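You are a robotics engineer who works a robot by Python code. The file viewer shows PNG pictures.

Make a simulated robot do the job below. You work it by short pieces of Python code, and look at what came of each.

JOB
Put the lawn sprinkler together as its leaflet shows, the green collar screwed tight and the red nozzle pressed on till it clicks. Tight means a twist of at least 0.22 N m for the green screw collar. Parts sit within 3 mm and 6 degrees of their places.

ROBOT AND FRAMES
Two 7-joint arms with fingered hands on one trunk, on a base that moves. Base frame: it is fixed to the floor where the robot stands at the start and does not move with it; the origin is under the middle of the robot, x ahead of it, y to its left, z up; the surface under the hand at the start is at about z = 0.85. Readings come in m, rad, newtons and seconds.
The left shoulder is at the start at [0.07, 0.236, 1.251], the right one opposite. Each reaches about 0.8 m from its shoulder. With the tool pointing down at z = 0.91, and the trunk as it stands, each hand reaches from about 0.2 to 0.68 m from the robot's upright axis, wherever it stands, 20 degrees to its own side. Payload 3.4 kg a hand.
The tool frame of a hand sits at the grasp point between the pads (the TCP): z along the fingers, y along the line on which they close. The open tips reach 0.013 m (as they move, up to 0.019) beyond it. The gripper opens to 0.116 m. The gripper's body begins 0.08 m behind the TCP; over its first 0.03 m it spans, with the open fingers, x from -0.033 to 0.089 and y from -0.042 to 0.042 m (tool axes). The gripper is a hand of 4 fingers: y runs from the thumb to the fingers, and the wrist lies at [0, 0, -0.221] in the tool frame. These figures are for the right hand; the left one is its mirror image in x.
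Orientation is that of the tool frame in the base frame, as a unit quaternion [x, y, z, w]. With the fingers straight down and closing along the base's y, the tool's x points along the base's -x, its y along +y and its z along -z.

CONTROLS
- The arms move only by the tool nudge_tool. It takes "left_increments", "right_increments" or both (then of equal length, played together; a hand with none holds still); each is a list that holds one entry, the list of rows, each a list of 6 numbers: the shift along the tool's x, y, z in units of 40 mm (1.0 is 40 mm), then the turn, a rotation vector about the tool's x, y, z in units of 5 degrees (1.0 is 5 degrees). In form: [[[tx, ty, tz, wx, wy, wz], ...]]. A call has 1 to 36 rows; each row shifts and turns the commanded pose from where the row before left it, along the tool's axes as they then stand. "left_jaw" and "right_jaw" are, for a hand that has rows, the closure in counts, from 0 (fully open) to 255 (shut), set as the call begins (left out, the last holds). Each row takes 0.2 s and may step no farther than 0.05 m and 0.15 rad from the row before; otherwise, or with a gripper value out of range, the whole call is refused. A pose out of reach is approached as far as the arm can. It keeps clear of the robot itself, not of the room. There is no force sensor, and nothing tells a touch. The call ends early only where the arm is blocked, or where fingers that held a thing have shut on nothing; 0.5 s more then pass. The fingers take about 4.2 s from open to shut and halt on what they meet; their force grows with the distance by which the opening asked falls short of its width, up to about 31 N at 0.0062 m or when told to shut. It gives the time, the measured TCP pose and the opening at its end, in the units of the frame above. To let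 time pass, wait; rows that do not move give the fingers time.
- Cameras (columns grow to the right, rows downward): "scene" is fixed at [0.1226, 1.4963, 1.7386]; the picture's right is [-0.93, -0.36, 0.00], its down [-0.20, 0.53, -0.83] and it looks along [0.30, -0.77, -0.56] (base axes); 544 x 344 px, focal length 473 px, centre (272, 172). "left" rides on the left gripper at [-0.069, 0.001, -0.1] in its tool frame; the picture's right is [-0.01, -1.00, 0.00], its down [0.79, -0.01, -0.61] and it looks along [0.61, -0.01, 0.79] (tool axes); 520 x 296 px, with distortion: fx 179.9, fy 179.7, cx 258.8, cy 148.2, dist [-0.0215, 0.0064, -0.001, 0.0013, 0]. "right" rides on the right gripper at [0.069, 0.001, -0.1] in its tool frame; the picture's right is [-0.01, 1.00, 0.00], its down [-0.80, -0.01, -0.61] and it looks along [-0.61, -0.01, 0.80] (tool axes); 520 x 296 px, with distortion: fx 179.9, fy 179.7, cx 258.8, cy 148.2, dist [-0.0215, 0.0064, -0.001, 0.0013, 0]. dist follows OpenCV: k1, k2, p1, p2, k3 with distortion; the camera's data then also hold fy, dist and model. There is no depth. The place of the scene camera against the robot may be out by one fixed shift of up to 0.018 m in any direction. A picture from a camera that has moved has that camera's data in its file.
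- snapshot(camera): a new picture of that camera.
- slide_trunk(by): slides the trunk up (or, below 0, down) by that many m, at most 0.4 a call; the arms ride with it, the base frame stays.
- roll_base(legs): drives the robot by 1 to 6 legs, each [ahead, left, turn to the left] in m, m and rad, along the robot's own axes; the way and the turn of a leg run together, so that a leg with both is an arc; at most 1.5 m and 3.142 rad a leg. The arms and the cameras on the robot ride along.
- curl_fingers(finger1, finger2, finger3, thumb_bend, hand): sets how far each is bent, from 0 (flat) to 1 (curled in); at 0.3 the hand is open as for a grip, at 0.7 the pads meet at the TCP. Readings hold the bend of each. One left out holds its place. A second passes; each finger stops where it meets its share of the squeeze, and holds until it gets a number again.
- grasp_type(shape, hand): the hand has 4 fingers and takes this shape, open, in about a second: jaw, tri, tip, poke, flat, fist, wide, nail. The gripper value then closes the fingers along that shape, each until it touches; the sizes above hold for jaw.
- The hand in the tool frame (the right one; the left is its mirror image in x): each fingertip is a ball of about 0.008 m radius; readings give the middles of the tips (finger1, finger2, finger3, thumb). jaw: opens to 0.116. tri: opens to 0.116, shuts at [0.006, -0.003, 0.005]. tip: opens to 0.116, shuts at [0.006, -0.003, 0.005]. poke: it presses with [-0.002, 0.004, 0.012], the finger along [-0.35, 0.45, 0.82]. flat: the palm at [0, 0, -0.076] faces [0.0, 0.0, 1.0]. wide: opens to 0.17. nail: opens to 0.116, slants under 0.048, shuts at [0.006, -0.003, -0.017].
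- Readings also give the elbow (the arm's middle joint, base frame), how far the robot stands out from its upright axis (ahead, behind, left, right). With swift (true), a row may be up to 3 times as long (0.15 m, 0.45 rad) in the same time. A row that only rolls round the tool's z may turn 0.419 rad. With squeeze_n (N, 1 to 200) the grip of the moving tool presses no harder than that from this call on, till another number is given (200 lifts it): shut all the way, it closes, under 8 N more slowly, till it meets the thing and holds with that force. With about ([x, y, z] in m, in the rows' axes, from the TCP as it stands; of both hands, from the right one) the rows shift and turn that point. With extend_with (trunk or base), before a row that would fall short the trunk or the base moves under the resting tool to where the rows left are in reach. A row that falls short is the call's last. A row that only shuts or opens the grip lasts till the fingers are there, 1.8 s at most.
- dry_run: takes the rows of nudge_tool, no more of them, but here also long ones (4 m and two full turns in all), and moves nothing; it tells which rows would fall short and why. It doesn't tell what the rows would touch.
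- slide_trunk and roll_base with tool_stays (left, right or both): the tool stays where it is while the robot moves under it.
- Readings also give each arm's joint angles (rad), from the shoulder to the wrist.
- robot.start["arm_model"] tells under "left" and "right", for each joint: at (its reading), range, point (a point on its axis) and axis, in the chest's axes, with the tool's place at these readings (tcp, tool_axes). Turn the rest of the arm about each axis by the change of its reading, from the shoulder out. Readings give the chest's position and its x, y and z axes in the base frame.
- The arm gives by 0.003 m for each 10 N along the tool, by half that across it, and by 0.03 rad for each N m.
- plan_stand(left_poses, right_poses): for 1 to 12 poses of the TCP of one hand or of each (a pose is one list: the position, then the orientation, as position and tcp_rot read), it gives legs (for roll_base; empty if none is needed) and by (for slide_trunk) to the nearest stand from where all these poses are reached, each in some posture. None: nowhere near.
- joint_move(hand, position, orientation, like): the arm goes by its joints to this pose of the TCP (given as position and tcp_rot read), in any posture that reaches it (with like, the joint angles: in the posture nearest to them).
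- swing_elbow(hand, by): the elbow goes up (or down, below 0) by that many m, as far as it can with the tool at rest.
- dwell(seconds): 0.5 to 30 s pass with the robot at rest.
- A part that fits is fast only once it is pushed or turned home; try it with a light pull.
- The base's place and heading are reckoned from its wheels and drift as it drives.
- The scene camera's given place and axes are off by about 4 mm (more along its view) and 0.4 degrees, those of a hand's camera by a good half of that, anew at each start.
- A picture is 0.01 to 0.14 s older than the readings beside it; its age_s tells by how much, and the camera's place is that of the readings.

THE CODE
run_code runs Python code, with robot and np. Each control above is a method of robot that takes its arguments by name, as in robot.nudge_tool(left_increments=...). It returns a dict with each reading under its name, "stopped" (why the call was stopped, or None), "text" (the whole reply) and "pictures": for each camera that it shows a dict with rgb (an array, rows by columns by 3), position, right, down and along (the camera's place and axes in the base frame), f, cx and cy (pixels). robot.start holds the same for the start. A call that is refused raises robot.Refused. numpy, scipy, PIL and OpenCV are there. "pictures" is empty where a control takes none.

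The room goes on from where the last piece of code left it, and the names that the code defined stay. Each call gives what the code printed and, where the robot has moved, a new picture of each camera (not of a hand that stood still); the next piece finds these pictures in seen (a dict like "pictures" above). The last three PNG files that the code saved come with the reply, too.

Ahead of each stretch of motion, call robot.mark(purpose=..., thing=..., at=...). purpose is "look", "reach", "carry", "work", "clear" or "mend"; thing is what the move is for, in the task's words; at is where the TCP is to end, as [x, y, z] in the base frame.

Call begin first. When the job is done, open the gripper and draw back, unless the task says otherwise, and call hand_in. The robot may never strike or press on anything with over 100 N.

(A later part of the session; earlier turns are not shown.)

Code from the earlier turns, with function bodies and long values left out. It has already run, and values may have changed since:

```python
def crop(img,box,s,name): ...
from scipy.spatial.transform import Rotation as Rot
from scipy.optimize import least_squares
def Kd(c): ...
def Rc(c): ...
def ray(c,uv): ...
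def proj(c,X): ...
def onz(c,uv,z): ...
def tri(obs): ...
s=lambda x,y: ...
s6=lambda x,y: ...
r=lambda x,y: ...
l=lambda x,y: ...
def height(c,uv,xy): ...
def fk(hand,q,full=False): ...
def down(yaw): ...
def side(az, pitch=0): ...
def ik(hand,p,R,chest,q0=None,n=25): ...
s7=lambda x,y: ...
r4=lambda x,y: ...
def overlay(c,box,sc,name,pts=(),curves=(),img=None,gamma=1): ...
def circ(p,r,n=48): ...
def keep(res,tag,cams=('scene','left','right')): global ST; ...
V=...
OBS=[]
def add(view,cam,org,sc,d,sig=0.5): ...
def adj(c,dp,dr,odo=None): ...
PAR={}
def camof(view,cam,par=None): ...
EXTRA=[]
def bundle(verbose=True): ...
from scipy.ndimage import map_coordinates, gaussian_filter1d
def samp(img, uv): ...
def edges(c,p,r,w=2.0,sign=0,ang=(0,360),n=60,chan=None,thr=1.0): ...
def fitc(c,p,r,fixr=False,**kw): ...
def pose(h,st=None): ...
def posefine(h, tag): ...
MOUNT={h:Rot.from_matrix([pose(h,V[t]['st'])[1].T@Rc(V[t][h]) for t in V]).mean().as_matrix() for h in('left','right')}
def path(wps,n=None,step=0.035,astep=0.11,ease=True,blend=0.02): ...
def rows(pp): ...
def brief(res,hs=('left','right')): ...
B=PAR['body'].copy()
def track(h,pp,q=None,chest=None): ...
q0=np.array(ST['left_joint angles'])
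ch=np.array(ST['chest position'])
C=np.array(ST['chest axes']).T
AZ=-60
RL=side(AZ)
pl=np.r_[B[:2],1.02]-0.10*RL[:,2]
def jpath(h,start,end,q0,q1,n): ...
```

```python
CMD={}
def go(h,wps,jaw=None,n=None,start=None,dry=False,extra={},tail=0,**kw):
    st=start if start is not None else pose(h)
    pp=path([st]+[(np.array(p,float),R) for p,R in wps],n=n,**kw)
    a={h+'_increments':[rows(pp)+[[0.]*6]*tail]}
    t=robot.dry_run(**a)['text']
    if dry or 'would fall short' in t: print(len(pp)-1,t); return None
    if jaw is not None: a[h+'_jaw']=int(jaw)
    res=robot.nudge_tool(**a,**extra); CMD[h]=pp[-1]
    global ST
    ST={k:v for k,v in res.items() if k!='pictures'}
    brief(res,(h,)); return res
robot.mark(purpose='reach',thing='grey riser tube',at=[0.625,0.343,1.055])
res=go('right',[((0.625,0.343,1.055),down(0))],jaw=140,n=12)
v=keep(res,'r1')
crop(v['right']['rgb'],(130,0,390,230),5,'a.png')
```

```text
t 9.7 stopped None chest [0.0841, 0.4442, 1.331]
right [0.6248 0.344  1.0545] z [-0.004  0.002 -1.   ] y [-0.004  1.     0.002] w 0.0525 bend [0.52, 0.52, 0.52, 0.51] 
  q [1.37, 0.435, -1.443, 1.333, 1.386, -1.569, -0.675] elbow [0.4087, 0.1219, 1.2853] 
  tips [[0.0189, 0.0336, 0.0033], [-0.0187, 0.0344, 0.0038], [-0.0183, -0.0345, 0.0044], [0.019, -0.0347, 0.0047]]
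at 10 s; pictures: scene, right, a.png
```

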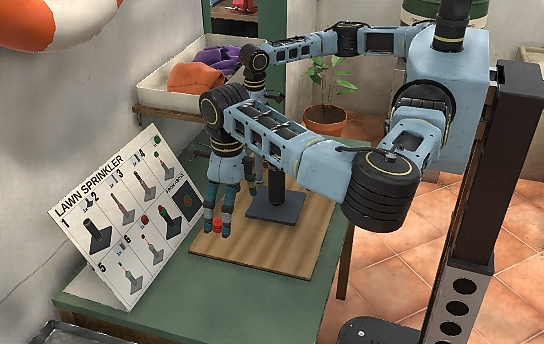

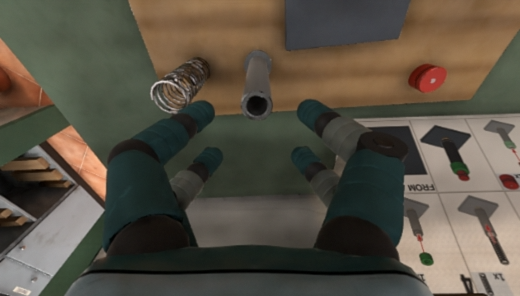

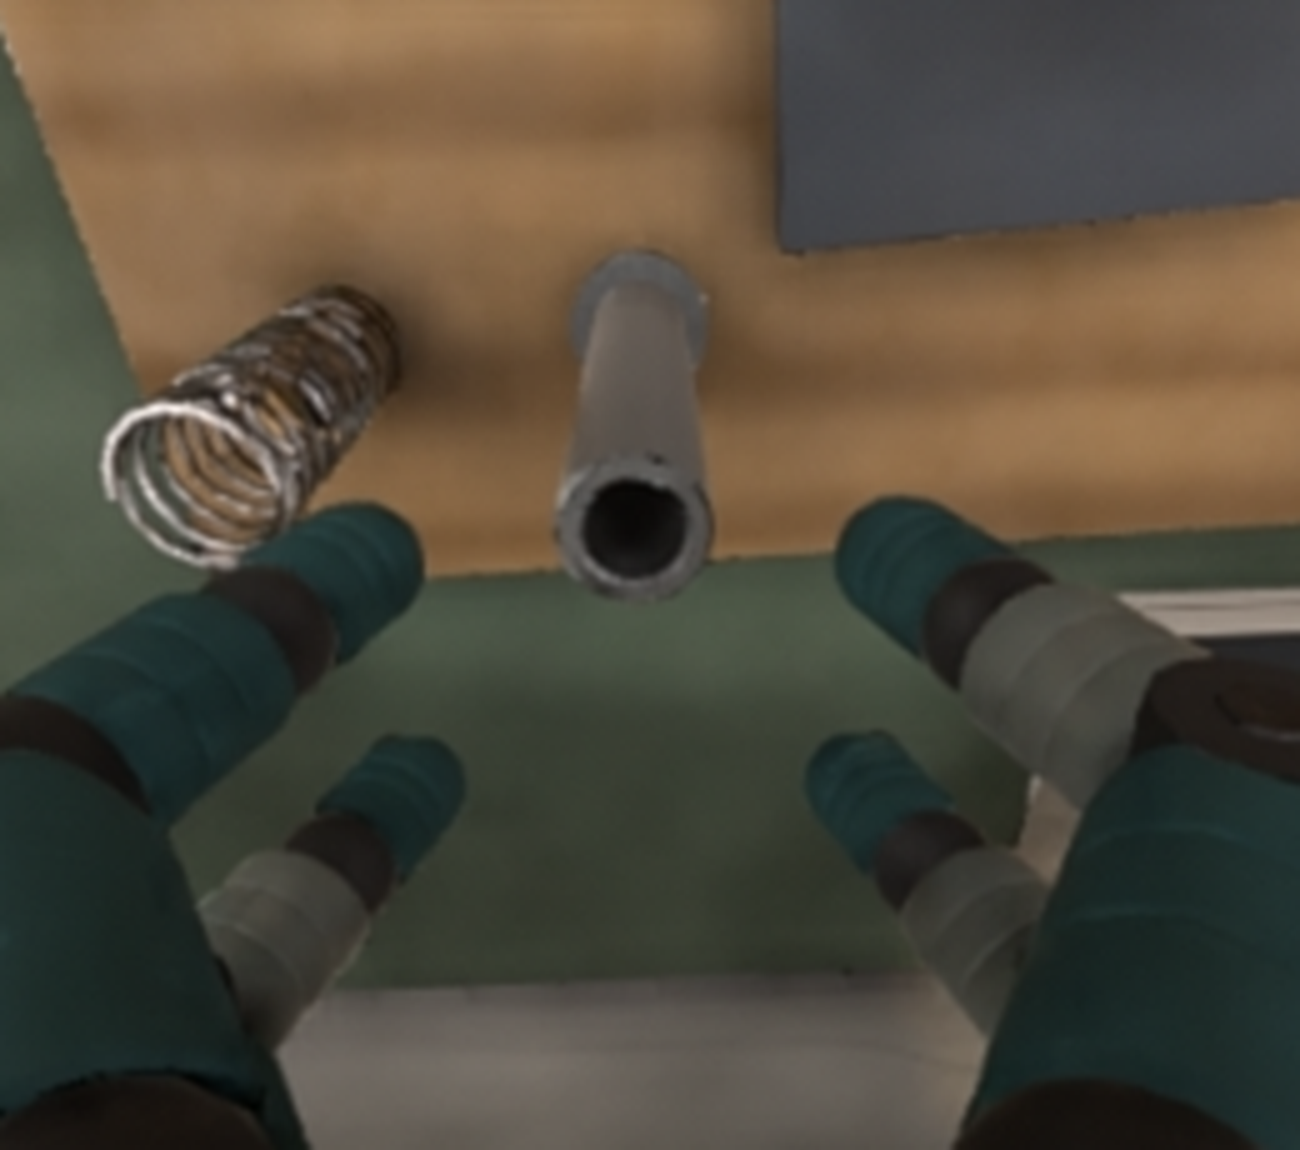

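```python
def toolcam(h,tag,par=None):  # camera in the tool frame, with the fitted mount error
    par=PAR if par is None else par
    c=V[tag][h]; M=MOUNT[h]
    return adj(dict(c,position=MPOS[h],right=M[:,0],down=M[:,1],along=M[:,2]),par['m_'+h][:3],par['m_'+h][3:])
MPOS={h:np.mean([posefine(h,t)[1].T@(V[t][h]['position']-posefine(h,t)[0]) for t in V],0) for h in('left','right')}
print(MPOS,[posefine('right',t)[1].T@(V[t]['right']['position']-posefine('right',t)[0]) for t in V])
def sil(c,X,r,a):
    d=X-c['position']; D=np.linalg.norm(d); d/=D; e1=np.cross(c['down'],d); e1/=np.linalg.norm(e1); e2=np.cross(d,e1)
    return c['position']+d*np.sqrt(D*D-r*r)+r*(np.cos(a)[:,None]*e1+np.sin(a)[:,None]*e2)
def fittip(h,tag,i,mid,half=80,r=.008):
    c=toolcam(h,tag); X0=np.array(V[tag]['st'][h+'_fingertips'][i]); X=X0.copy(); a=np.radians(np.linspace(mid-half,mid+half,30))
    for it in range(3):
        u=proj(c,sil(c,X,r,a)); nn=u-proj(c,X); nn/=np.linalg.norm(nn,axis=1)[:,None]
        ss=np.arange(-3,3.01,.1); G=np.linalg.norm(np.gradient(samp(c['rgb'],u[:,None]+ss[None,:,None]*nn[:,None]),axis=1),axis=2)
        E=u+ss[gaussian_filter1d(G,3,axis=1).argmax(1)][:,None]*nn; rs=np.array([ray(c,e)[1] for e in E])
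        g=lambda q:X0+q[0]*c['right']+q[1]*c['down']
        o=least_squares(lambda q:(np.linalg.norm(np.cross(rs,g(q)-c['position']),axis=1)-r)*1000,[0,0],loss='soft_l1',f_scale=.2,x_scale=.001); X=g(o.x)
    return proj(c,X)[0],o.x*1000,np.abs(o.fun).mean(),sil(c,X,r,a)
TT=[];cur=[]
for h,tag,ms in [('right','r1',{0:-125,1:-125,2:-55,3:-55}),('right','tri',{0:-110,1:-105,2:-75,3:-70}),('left','tri',{0:-70,1:-75,2:-105,3:-110})]:
    for i,m in ms.items():
        uv,d,e,cu=fittip(h,tag,i,m); print(h,tag,i,uv,d,e); TT.append((h,tag,i,uv))
        if tag=='r1': cur.append(cu)
overlay(toolcam('right','r1'),(170,80,340,180),8,'a.png',V['r1']['st']['right_fingertips'],cur)
c=camof('r1','right')
ri=fitc(c,PAR['rtop'],.008,sign=1,w=3); print(ri); print(fitc(c,ri[0],.012,ang=(-110,110)))
fl=fitc(c,PAR['rfl'],.019,sign=1,chan=[1,0,-1],ang=(70,290)); print(fl)
overlay(c,(140,30,320,130),8,'b.png',[PAR['pl3'],PAR['sbot'],PAR['stop']],[circ(ri[0],ri[1]),circ(ri[0],.012),circ(fl[0],fl[1]),circ(PAR['stop'],.017),circ(PAR['sbot'],.017)])
overlay(c,(380,20,480,120),10,'c.png',[PAR['pl4'],PAR['nozzle'],PAR['b3']])
```

```text
{'left': array([-0.0694, -0.0003, -0.1007]), 'right': array([ 0.0697,  0.0011, -0.0993])} [array([ 0.07  ,  0.0008, -0.1003]), array([ 0.0694,  0.    , -0.0996]), array([ 0.0703,  0.003 , -0.0992]), array([ 0.0691,  0.0005, -0.0983])]
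right r1 0 [309.9049 112.1556] [-1.8471  0.2961] 0.08707218226138827
right r1 1 [301.9029 156.5909] [-2.5065 -0.5225] 0.24325186372180838
right r1 2 [212.3005 157.1857] [-1.2143  0.1042] 0.20533927885049388
right r1 3 [202.0336 113.109 ] [-1.3647  0.9245] 0.08662255562589274
right tri 0 [359.6917 111.3621] [-2.4635  1.3515] 0.11626597537187462
right tri 1 [343.5583 156.3712] [-2.5505 -0.5946] 0.09329833962095063
right tri 2 [171.0352 157.4739] [-1.0189 -0.3923] 0.2955080879470987
right tri 3 [152.9446 108.5349] [-1.524  -2.5318] 0.6705864370384503
left tri 0 [156.9285 112.4123] [1.1019 2.3272] 0.12352234319580176
left tri 1 [173.3666 157.3325] [0.1095 2.1422] 0.11567146488910529
left tri 2 [347.5634 157.5552] [2.437  2.1871] 0.4502743399176055
left tri 3 [365.6422 113.9661] [2.2918 2.8206] 0.08759798581601866
(array([0.6193, 0.3415, 1.012 ]), np.float64(0.00887), 60, 0.18)
(array([0.6182, 0.3418, 1.012 ]), np.float64(0.01295), 39, 0.47)
(array([0.6189, 0.3413, 0.8691]), np.float64(0.02034), 60, 0.15)
at 10 s; pictures: a.png, b.png, c.png
```

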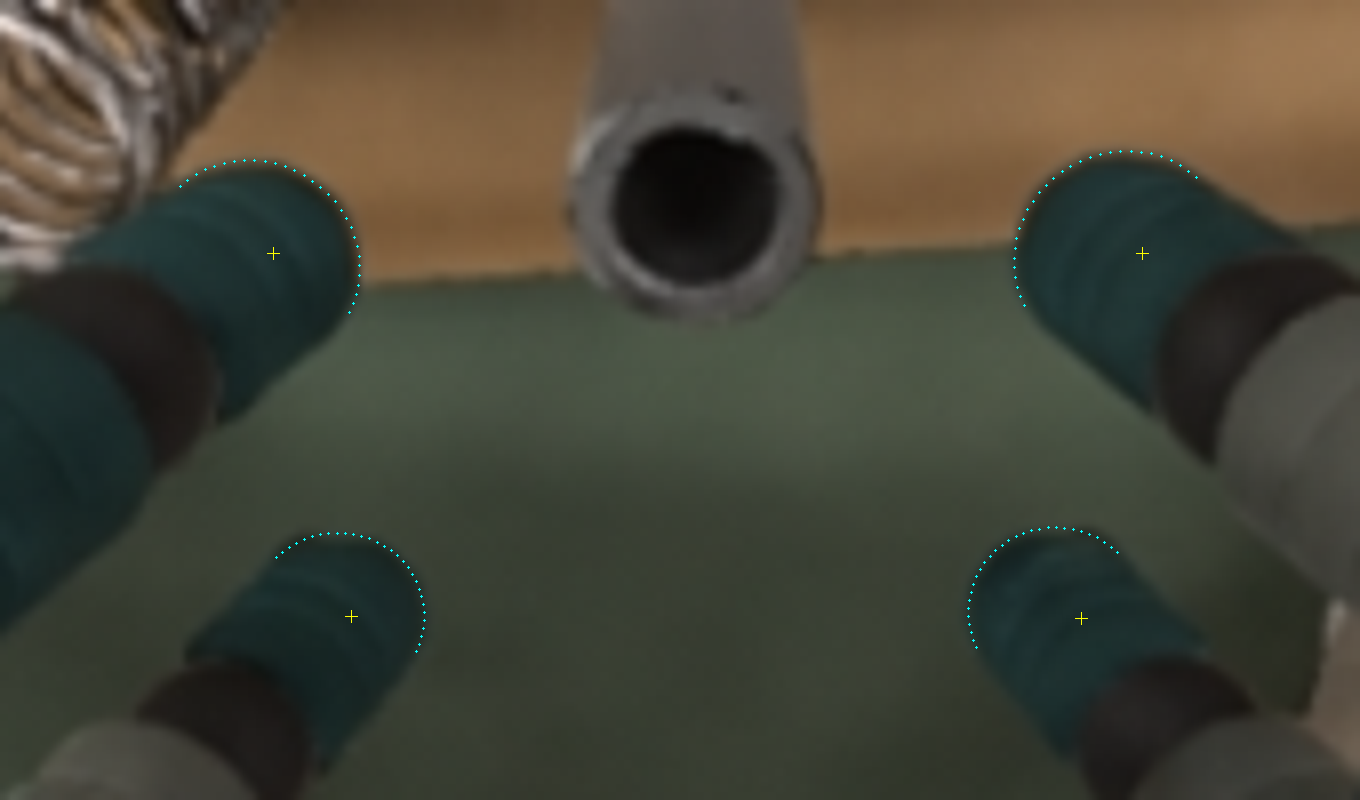

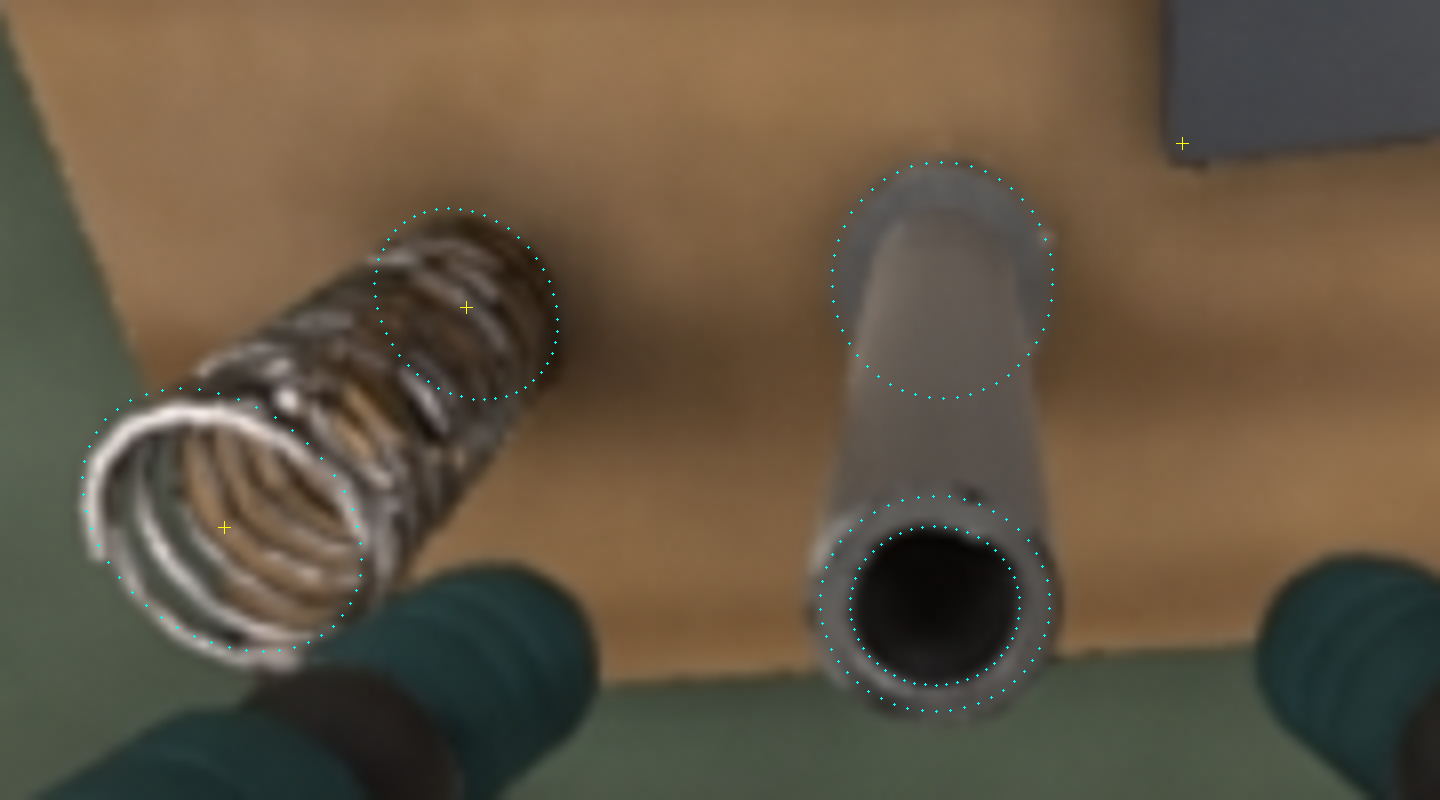

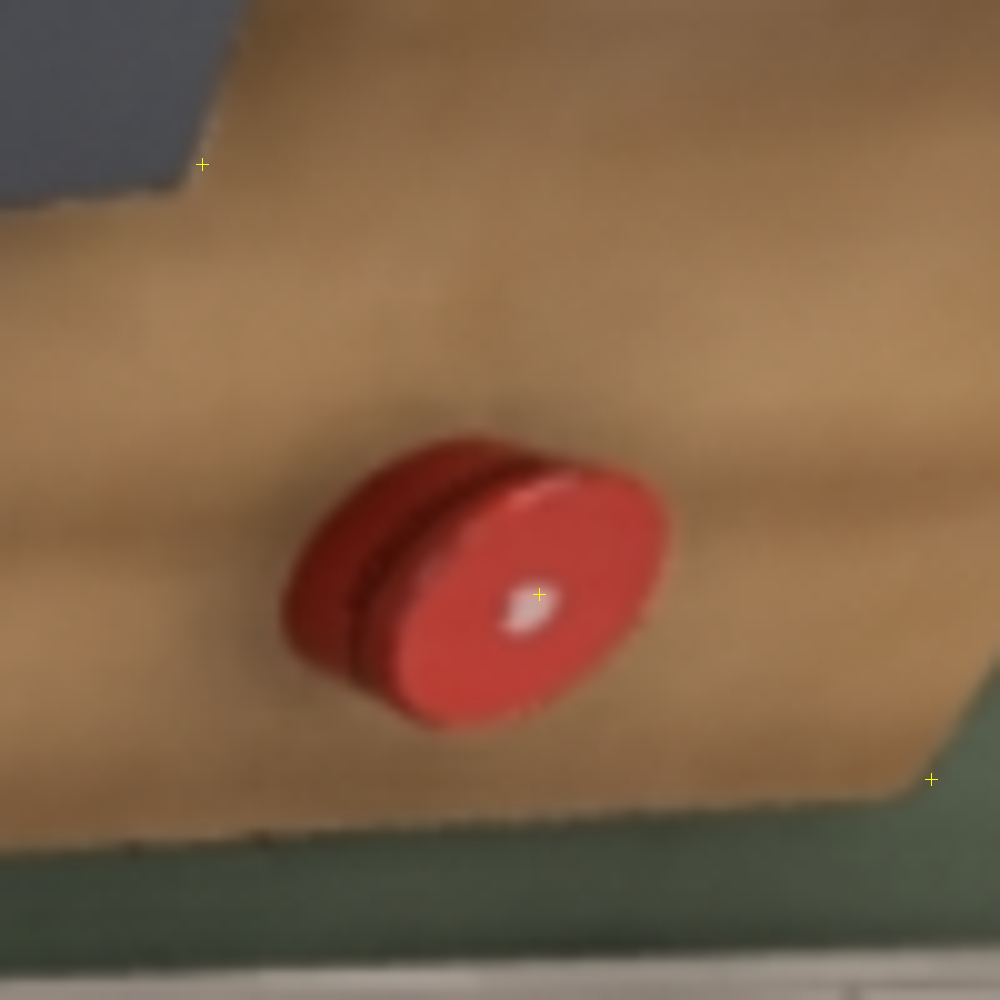

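```python
print(res['pictures'].keys())
p,R=pose('right')
for c in [res['pictures'].get('right'),V['r1']['right'],seen['right'],robot.snapshot(camera='right')['pictures']['right']]:
    if c: print(c['position'],c['along'],R.T@(c['position']-p),Rot.from_matrix(R.T@Rc(c)@MOUNT['right'].T).as_rotvec())
print(robot.snapshot(camera='right')['text'])
for t in V:
    for h in ('left','right'):
        p,R=pose(h,V[t]['st']); c=V[t][h]; print(t,h,R.T@(c['position']-p),Rot.from_matrix(R.T@Rc(c)@MOUNT[h].T).as_rotvec())
```

```text
dict_keys([])
[0.556  0.3442 1.153 ] [ 0.6038 -0.0029 -0.7972] [ 0.0692  0.0007 -0.0982] [ 0.0028 -0.0008 -0.0016]
[0.556  0.3442 1.153 ] [ 0.6038 -0.0029 -0.7972] [ 0.0692  0.0007 -0.0982] [ 0.0028 -0.0008 -0.0016]
[0.556  0.3442 1.153 ] [ 0.6038 -0.0029 -0.7972] [ 0.0692  0.0007 -0.0982] [ 0.0028 -0.0008 -0.0016]
taken
start left [-0.0702 -0.0021 -0.0989] [-0.     -0.0006  0.0009]
start right [ 0.0698  0.0009 -0.1004] [-0.0001  0.0019  0.0026]
stand left [-0.0702  0.     -0.1006] [-0.0005 -0.0005  0.0004]
stand right [ 0.0695 -0.0002 -0.0995] [-0.0009 -0.0014 -0.0016]
tri left [-0.0687  0.0005 -0.1016] [ 0.0006  0.0011 -0.0014]
tri right [ 0.0704  0.003  -0.0992] [ 0.001  -0.0005 -0.001 ]
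r1 left [-0.0687  0.0005 -0.1016] [ 0.0003  0.0013 -0.0013]
r1 right [ 0.0692  0.0007 -0.0982] [ 0.0028 -0.0008 -0.0016]
at 10 s; pictures: none, as the robot has not moved
```

```python
MPOS={'right':np.array([0.0694,0.001,-0.1]),'left':np.array([-0.0694,0.0007,-0.1])}
def fuse(tag):
    v=V[tag]
    for h in('left','right'):
        if h not in v or h+'_pose' in v: continue
        p,R=pose(h,v['st']); c=v[h]; U,_,Vt=np.linalg.svd(Rc(c)@MOUNT[h].T); R2=U@Vt
        Rm=Rot.from_matrix([R,R2]).mean([.4,.6]).as_matrix(); pm=(p+c['position']-Rm@MPOS[h])/2
        v[h+'_pose']=(pm,Rm); M=Rm@MOUNT[h]; v[h]=dict(c,raw=(c['position'],R2),position=pm+Rm@MPOS[h],right=M[:,0],down=M[:,1],along=M[:,2])
for t in V: fuse(t)
_keep=keep
def keep(res,tag):
    global LAST
    v=_keep(res,tag); fuse(tag); LAST=tag; return v
c_old=c=camof('r1','right')
add('r1','right',(140,30),8,dict(pl3=(1170,163),rtop=(934,608),rfl=(942,285)),0.4)
add('r1','right',(140,30),8,dict(stop=(228,538),sbot=(470,310)),0.9)
add('r1','right',(380,20),10,dict(pl4=(184,190),nozzle=(529,607),b3=(910,796)),0.5)
TT=[t for t in TT if not(t[:3]==('right','tri',3))]
EXTRA.append(lambda p:np.concatenate([(proj(toolcam(h,tag,p),np.array(V[tag]['st'][h+'_fingertips'][i]))[0]-uv)/0.8 for h,tag,i,uv in TT]))
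bundle()
c=camof('r1','right')
ri=fitc(c,PAR['rtop'],.0085,sign=1,w=3); print(ri); print(fitc(c,ri[0],.0125,ang=(-110,110)))
fl=fitc(c,PAR['rfl'],.019,sign=1,chan=[1,0,-1],ang=(70,290)); print(fl)
crop(V['r1']['right']['rgb'],(230,45,285,125),14,'a.png')
```

```text
res start scene stop [0.1 0.7]
  res start right pl3 [-1.   0.4]
  res start right sbot [-0.7 -1.5]
  res stand right sbot [ 1.2 -1.2]
  res stand right stop [0.4 0.9]
cost 28.187129544294134 108
m_scene [-0.0032 -0.01   -0.0005 -0.0002  0.0001  0.0011] +- [4.5 4.1 5.4 3.  3.2 2.8]
m_left [-0.001  -0.0014  0.0011 -0.0035  0.0001  0.0005] +- [0.5 0.5 0.5 2.9 2.6 2.3]
m_right [ 0.0012 -0.0001 -0.0009 -0.0003 -0.0014 -0.0011] +- [0.4 0.4 0.5 2.3 2.2 2.1]
odo [0.0037 0.0057 0.    ] +- [1.7 2.1 3.2]
v_startright [-0.      0.0002  0.0003 -0.0005 -0.0014  0.0002] +- [0.7 0.7 0.7 2.  1.9 2. ]
v_startleft [ 0.      0.0003  0.0001 -0.0013  0.0002  0.0005] +- [0.7 0.7 0.7 2.2 2.1 2.2]
v_standright [-0.0003  0.0006  0.     -0.0007 -0.0002  0.0003] +- [0.6 0.6 0.6 1.9 1.9 2. ]
v_standleft [-0.0001  0.0003 -0.     -0.0013 -0.0002  0.0006] +- [0.7 0.7 0.7 2.2 2.  2.2]
collar [0.4384 0.2387 0.8891] +- [1.2 1.4 1.8]
filter [0.4486 0.3221 0.9004] +- [1.  1.2 1.6]
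body [0.5152 0.4502 1.0207] +- [0.8 0.8 1.2]
pl1 [0.4487 0.369  0.8758] +- [1.  1.1 1.5]
pl3 [0.596  0.3833 0.8758] +- [1.  0.9 1.5]
rtop [0.6176 0.3436 1.0123] +- [1.  0.8 1.6]
rfl [0.6175 0.3435 0.8686] +- [1.1 0.8 2.4]
stop [0.6223 0.2536 0.9791] +- [1.4 1.6 2.6]
nozzle [0.6346 0.6001 0.8861] +- [1.2 1.3 1.7]
pl2 [0.4341 0.5162 0.8757] +- [1.  1.1 1.4]
pl4 [0.5824 0.5319 0.8757] +- [1.  1.  1.5]
b1 [0.3694 0.1669 0.8615] +- [1.4 1.6 1.7]
b2 [0.7067 0.1905 0.8615] +- [2.  1.8 1.7]
b3 [0.6732 0.7073 0.8616] +- [1.4 1.6 1.7]
b4 [0.3363 0.6873 0.8615] +- [1.5 1.4 1.7]
sbot [0.6224 0.2536 0.8655] +- [1.4 1.6 2.3]
lf1 [0.7136 0.5116 0.856 ] +- [3.  2.4 4.2]
lf2 [0.7011 0.9334 0.8538] +- [2.4 2.6 2.8]
sh [0.6884 0.4792 1.1234] +- [1.6 1.3 1.2]
v_r1right [ 0.0002 -0.0004 -0.      0.0011 -0.0001 -0.0008] +- [0.6 0.6 0.6 2.1 2.  2. ]
(array([0.6177, 0.3437, 1.0123]), np.float64(0.00891), 60, 0.17)
(array([0.616 , 0.3443, 1.0123]), np.float64(0.013), 48, 0.51)
(array([0.6174, 0.3435, 0.8686]), np.float64(0.02046), 60, 0.15)
at 10 s; pictures: a.png
```

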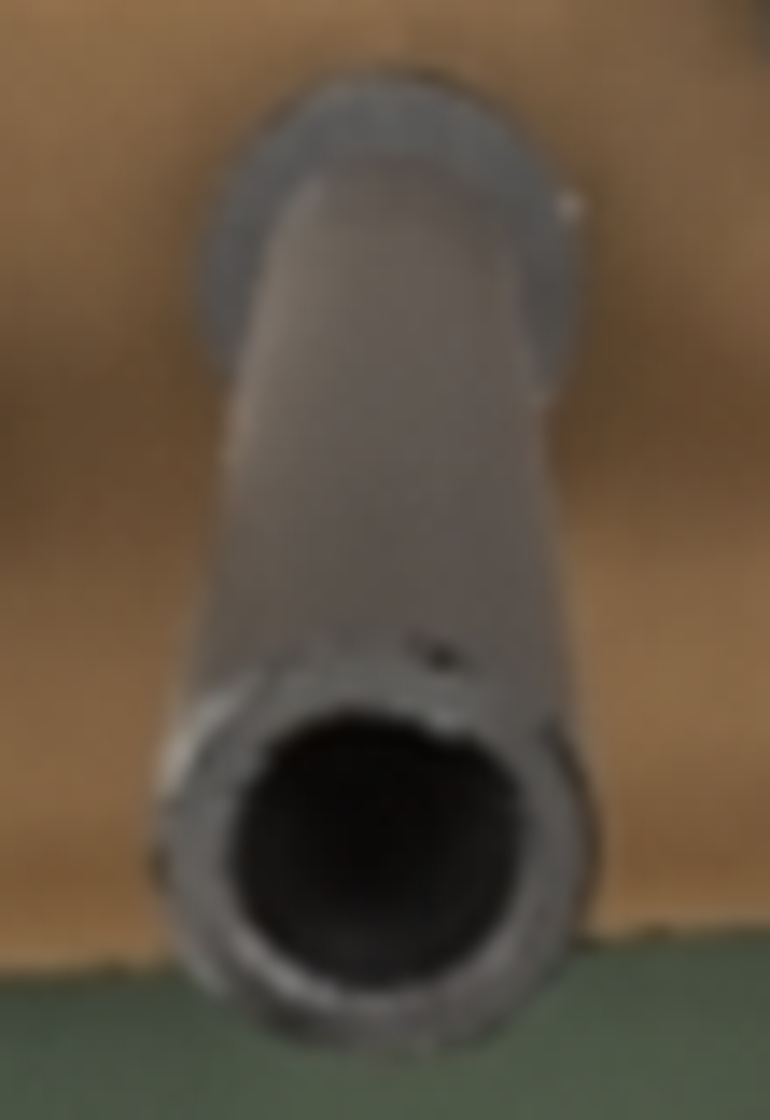

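```python
def cur(h,tag=None):
    tag=LAST if tag is None else tag
    p,R=V[tag][h+'_pose']; m=PAR.get('v_'+tag+h,np.zeros(6)); c=adj(V[tag][h],m[:3],m[3:]); R=Rc(c)@MOUNT[h].T
    return c['position']-R@MPOS[h],R
B=PAR['body'].copy(); AZ=-60; RL=side(AZ); pl=np.r_[B[:2],1.01]-0.10*RL[:,2]
q1=track('left',[(pl,RL)]*2,q=[0.76,1.15,-1.78,1.94,-2.26,-0.68,-1.66])[-1][0]; print(q1)
robot.mark(purpose='reach',thing='sprinkler body',at=[float(a) for a in pl])
res=robot.joint_move(hand='left',position=[float(a) for a in pl],orientation=[float(a) for a in Rot.from_matrix(RL).as_quat()],like=[float(a) for a in q1])
brief(res); v=keep(res,'l1')
crop(v['left']['rgb'],(140,0,380,200),6,'a.png')
```

```text
[ 0.7579  1.1217 -1.7884  1.8908 -2.2783 -0.708  -1.6419]
t 13.1 stopped None chest [0.0849, 0.4437, 1.3311]
left [0.4657 0.5361 1.0096] z [ 0.5041 -0.8637  0.0053] y [ 0.8637  0.504  -0.0035] w 0.1156 bend [0.3, 0.3, 0.3, 0.3] 
  q [0.723, 1.126, -1.752, 1.902, -2.285, -0.698, -1.649] elbow [0.2382, 0.9183, 1.2208] 
  tips [[-0.0185, 0.0664, 0.0055], [0.0194, 0.0654, 0.0053], [0.0188, -0.0662, 0.0056], [-0.0193, -0.0658, 0.0046]]
right [0.6247 0.3438 1.0544] z [-0.004  0.002 -1.   ] y [-0.004  1.     0.002] w 0.0525 bend [0.52, 0.52, 0.52, 0.51] 
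  q [1.37, 0.435, -1.443, 1.333, 1.386, -1.569, -0.675] elbow [0.4087, 0.1219, 1.2853] 
  tips [[0.0189, 0.0336, 0.0033], [-0.0187, 0.0344, 0.0038], [-0.0183, -0.0345, 0.0044], [0.019, -0.0347, 0.0047]]
at 13 s; pictures: scene, left, a.png
```

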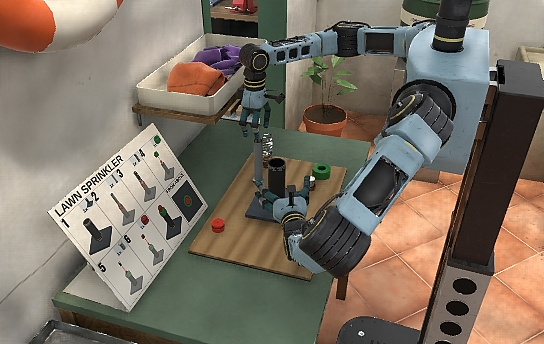

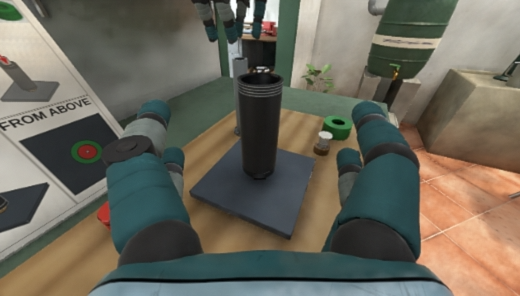

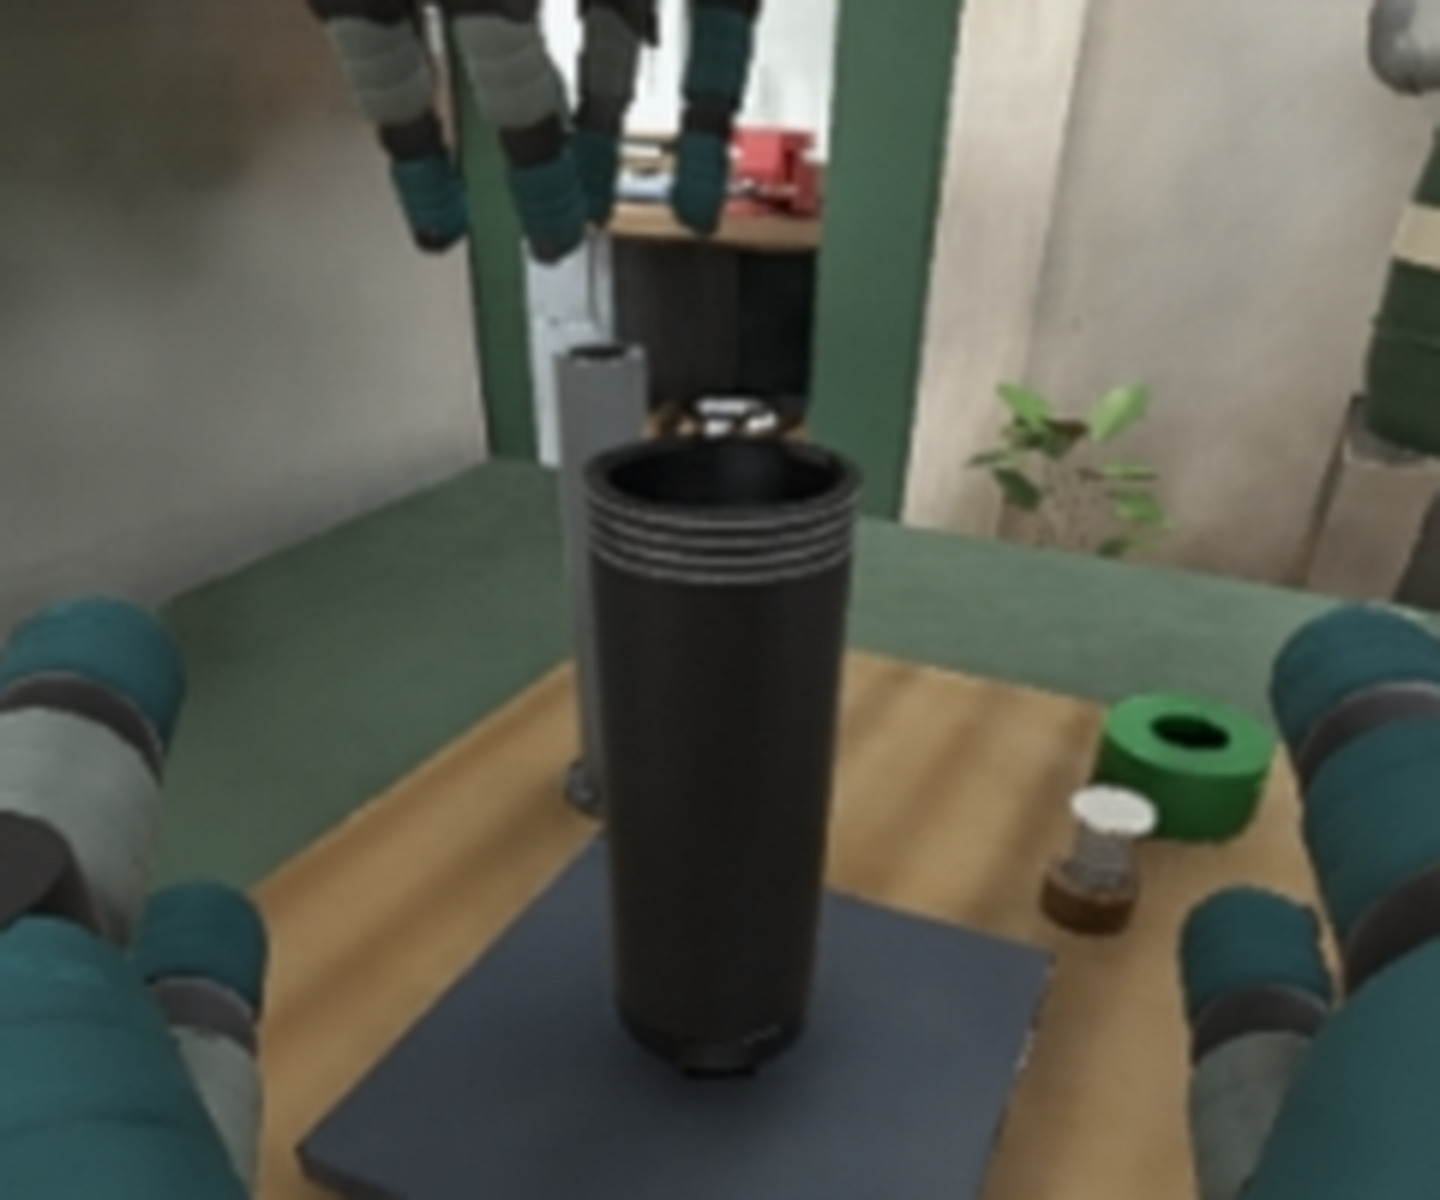

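```python
add('l1','left',(140,0),6,dict(rtop=(598,353),body=(723,474),collar=(1189,732),filter=(1113,811),pl1=(1055,956),pl4=(297,1149)),0.4)
c=camof('l1','left')
print([ (k,proj(c,PAR[k])[0]-uv) for vw,cm,k,uv,sg in OBS if vw=='l1'])
overlay(c,(170,130,330,250),8,'a.png',[PAR[k] for k in('pl1','pl2','pl4')],[circ(np.r_[PAR['body'][:2],.892],.025)])
pr,Rr_=cur('right','r1'); tips=np.array(ST['right_fingertips'])@Rr_.T+pr
overlay(c,(190,10,300,110),12,'b.png',tips,[sil(c,t,.008,np.linspace(0,3.14,12)) for t in tips]+[circ(PAR['body'],.025),circ(PAR['body'],.0215),circ(PAR['rtop'],.013)])
```

```text
[('rtop', array([0.329 , 0.8369])), ('body', array([0.2763, 0.9486])), ('collar', array([0.7396, 0.968 ])), ('filter', array([0.5101, 0.1943])), ('pl1', array([0.0579, 0.6773])), ('pl4', array([-1.128 ,  1.7008]))]
at 13 s; pictures: a.png, b.png
```

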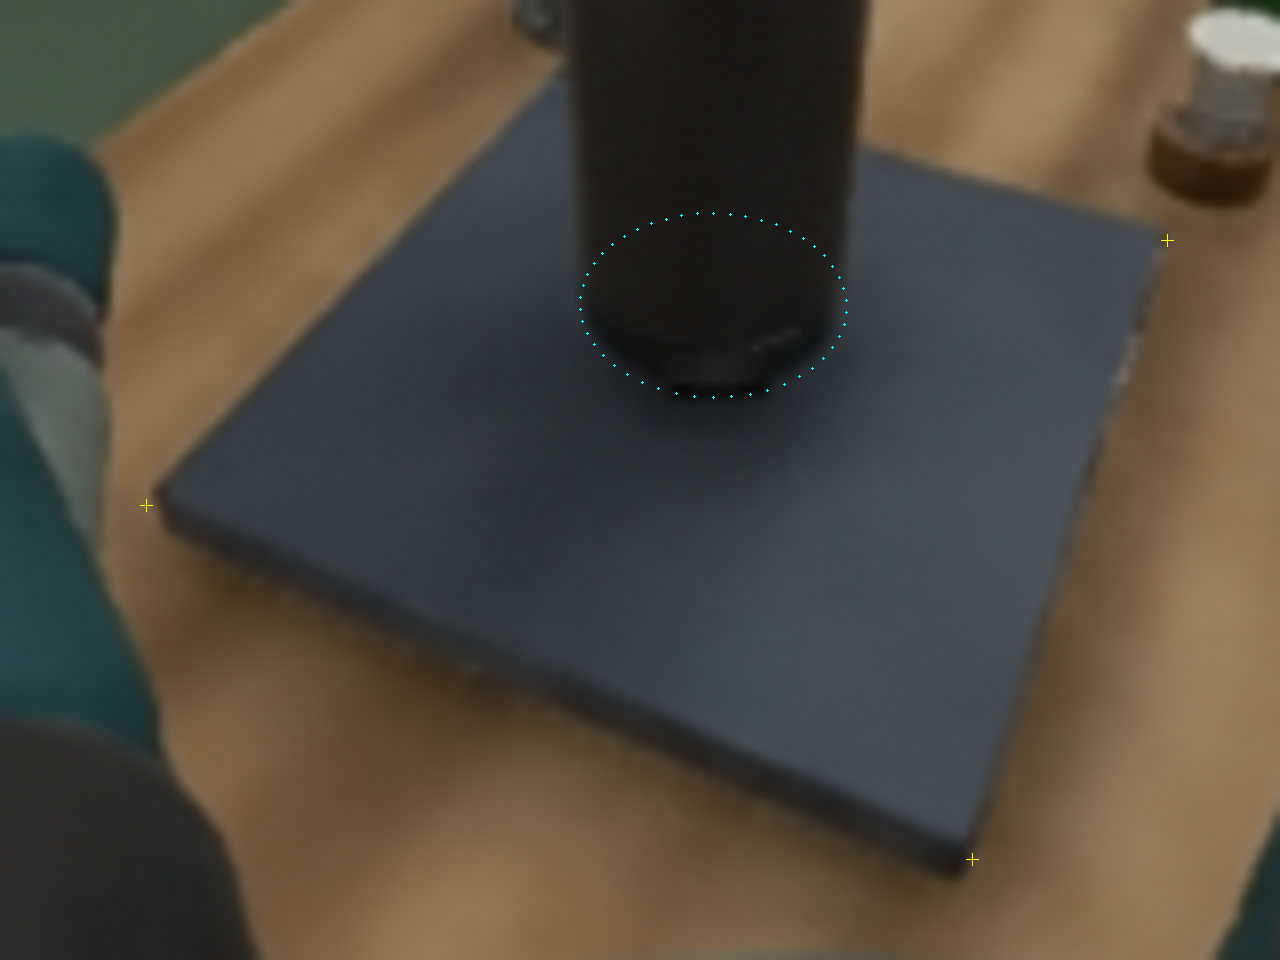

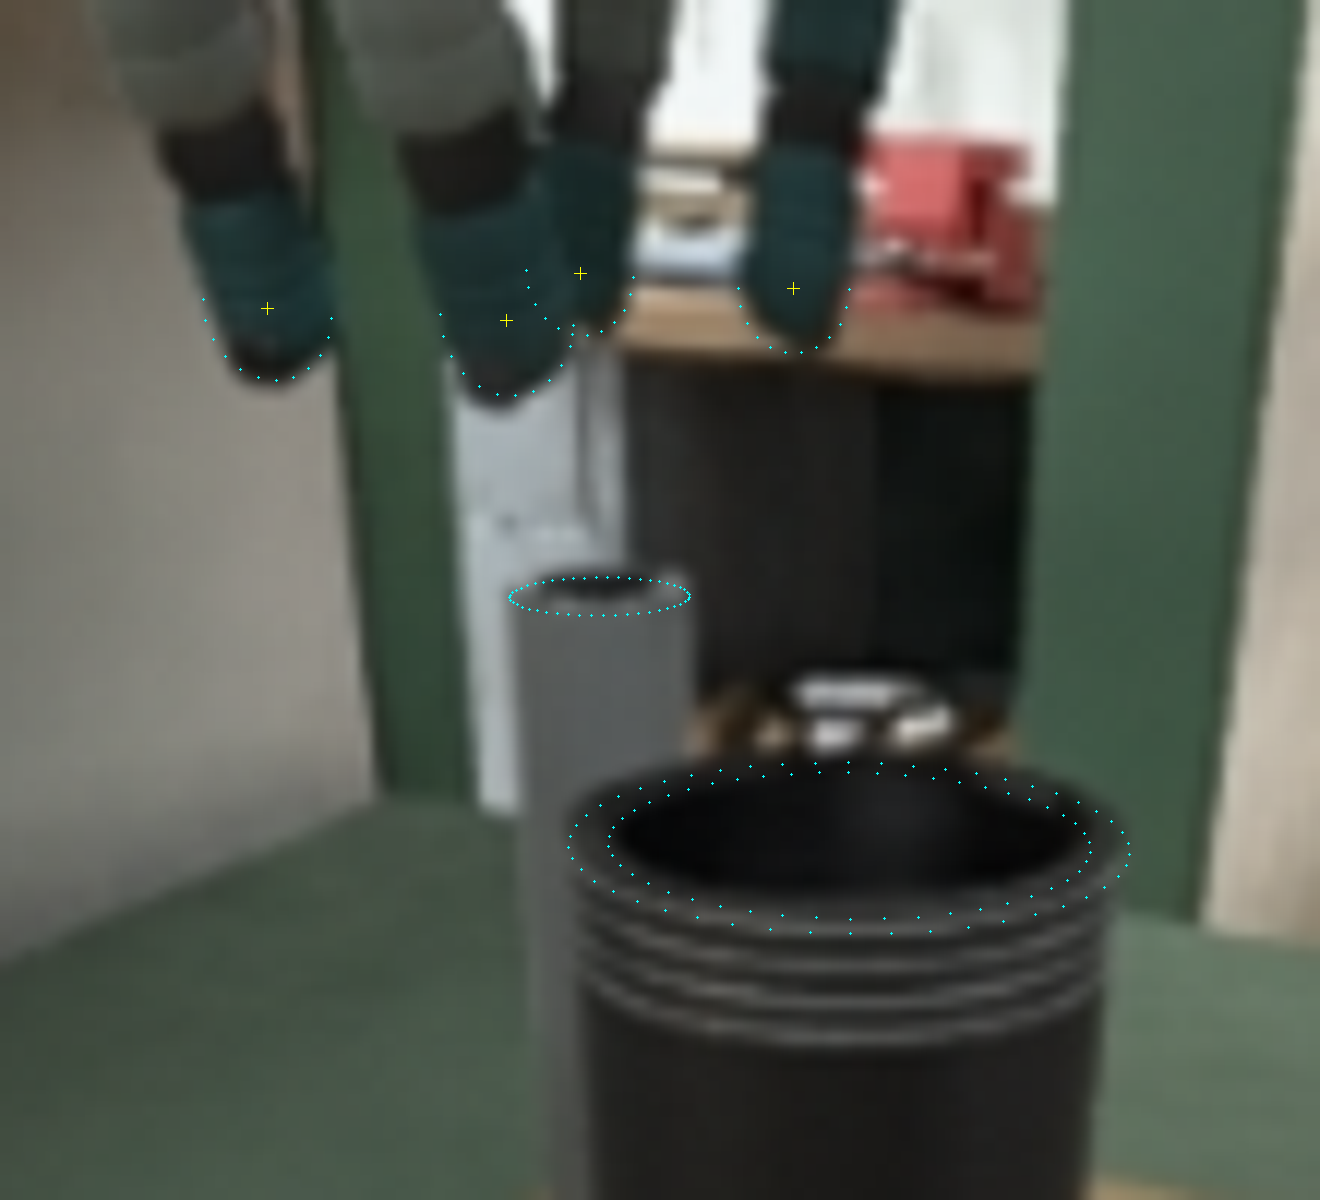

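```python
add('l1','left',(170,130),8,dict(pl2=(968,848)),0.5)
bundle(['body','rtop','rfl','collar','filter','nozzle','stop','pl1','b1','v_l1left','v_r1right'])
rt=PAR['rtop'].copy(); g=np.array([rt[0]+0.019,rt[1],rt[2]-0.012+0.0045])
robot.mark(purpose='reach',thing='grey riser tube',at=[float(a) for a in g])
res=go('right',[(g+[0,0,0.022],down(0)),(g,down(0))],start=cur('right','r1'),jaw=170,n=5,blend=0.01)
v=keep(res,'r2')
c=camof('r2','right'); ri=fitc(c,rt,.009,sign=1,w=3); p,R=cur('right'); print(ri,'in tool',R.T@(ri[0]-p),'cmd',CMD['right'][0],p)
overlay(c,(190,40,330,190),8,'a.png',[],[circ(ri[0],ri[1]),circ(ri[0],.013)])
crop(v['left']['rgb'],(190,10,300,110),10,'b.png')
```

```text
res start scene stop [0.  0.8]
  res start right pl3 [-1.   0.4]
  res start right sbot [-0.7 -1.5]
  res stand right sbot [ 1.2 -1.2]
  res stand right stop [0.5 0.9]
cost 32.06278949066581 122
collar [0.439  0.2388 0.89  ] +- [0.9 1.3 1.4]
filter [0.4489 0.322  0.9003] +- [0.8 1.1 1.2]
body [0.5153 0.4497 1.0212] +- [0.6 0.7 0.8]
pl1 [0.4489 0.3689 0.8766] +- [0.7 1.  1.1]
rtop [0.6175 0.3435 1.013 ] +- [0.8 0.8 1.1]
rfl [0.6175 0.3434 0.8696] +- [0.9 0.8 2.1]
stop [0.6224 0.2536 0.9795] +- [1.3 1.6 2.5]
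nozzle [0.6344 0.5994 0.8867] +- [1.  1.2 1.5]
b1 [0.37   0.167  0.8623] +- [1.2 1.4 1.4]
v_r1right [ 0.0001 -0.0003  0.      0.001  -0.     -0.0013] +- [0.6 0.6 0.6 2.1 2.  2. ]
v_l1left [ 0.0001  0.0002 -0.0003 -0.001   0.0002  0.0003] +- [0.6 0.6 0.6 2.2 2.  2.1]
t 14.6 stopped None chest [0.085, 0.4438, 1.3311]
right [0.6358 0.344  1.0077] z [ 0.004 -0.    -1.   ] y [0.006 1.    0.   ] w 0.0394 bend [0.57, 0.57, 0.57, 0.56] 
  q [1.3, 0.386, -1.466, 1.216, 1.333, -1.48, -0.726] elbow [0.4096, 0.1335, 1.2646] 
  tips [[0.0191, 0.0279, 0.003], [-0.0186, 0.0273, 0.0044], [-0.0189, -0.0273, 0.0042], [0.0193, -0.0281, 0.0037]]
(array([0.617 , 0.3431, 1.013 ]), np.float64(0.00909), 59, 0.17) in tool [ 0.0189  0.0002 -0.0057] cmd [0.6365 0.3435 1.0055] [0.636  0.3428 1.0074]
at 15 s; pictures: scene, right, a.png, b.png
```

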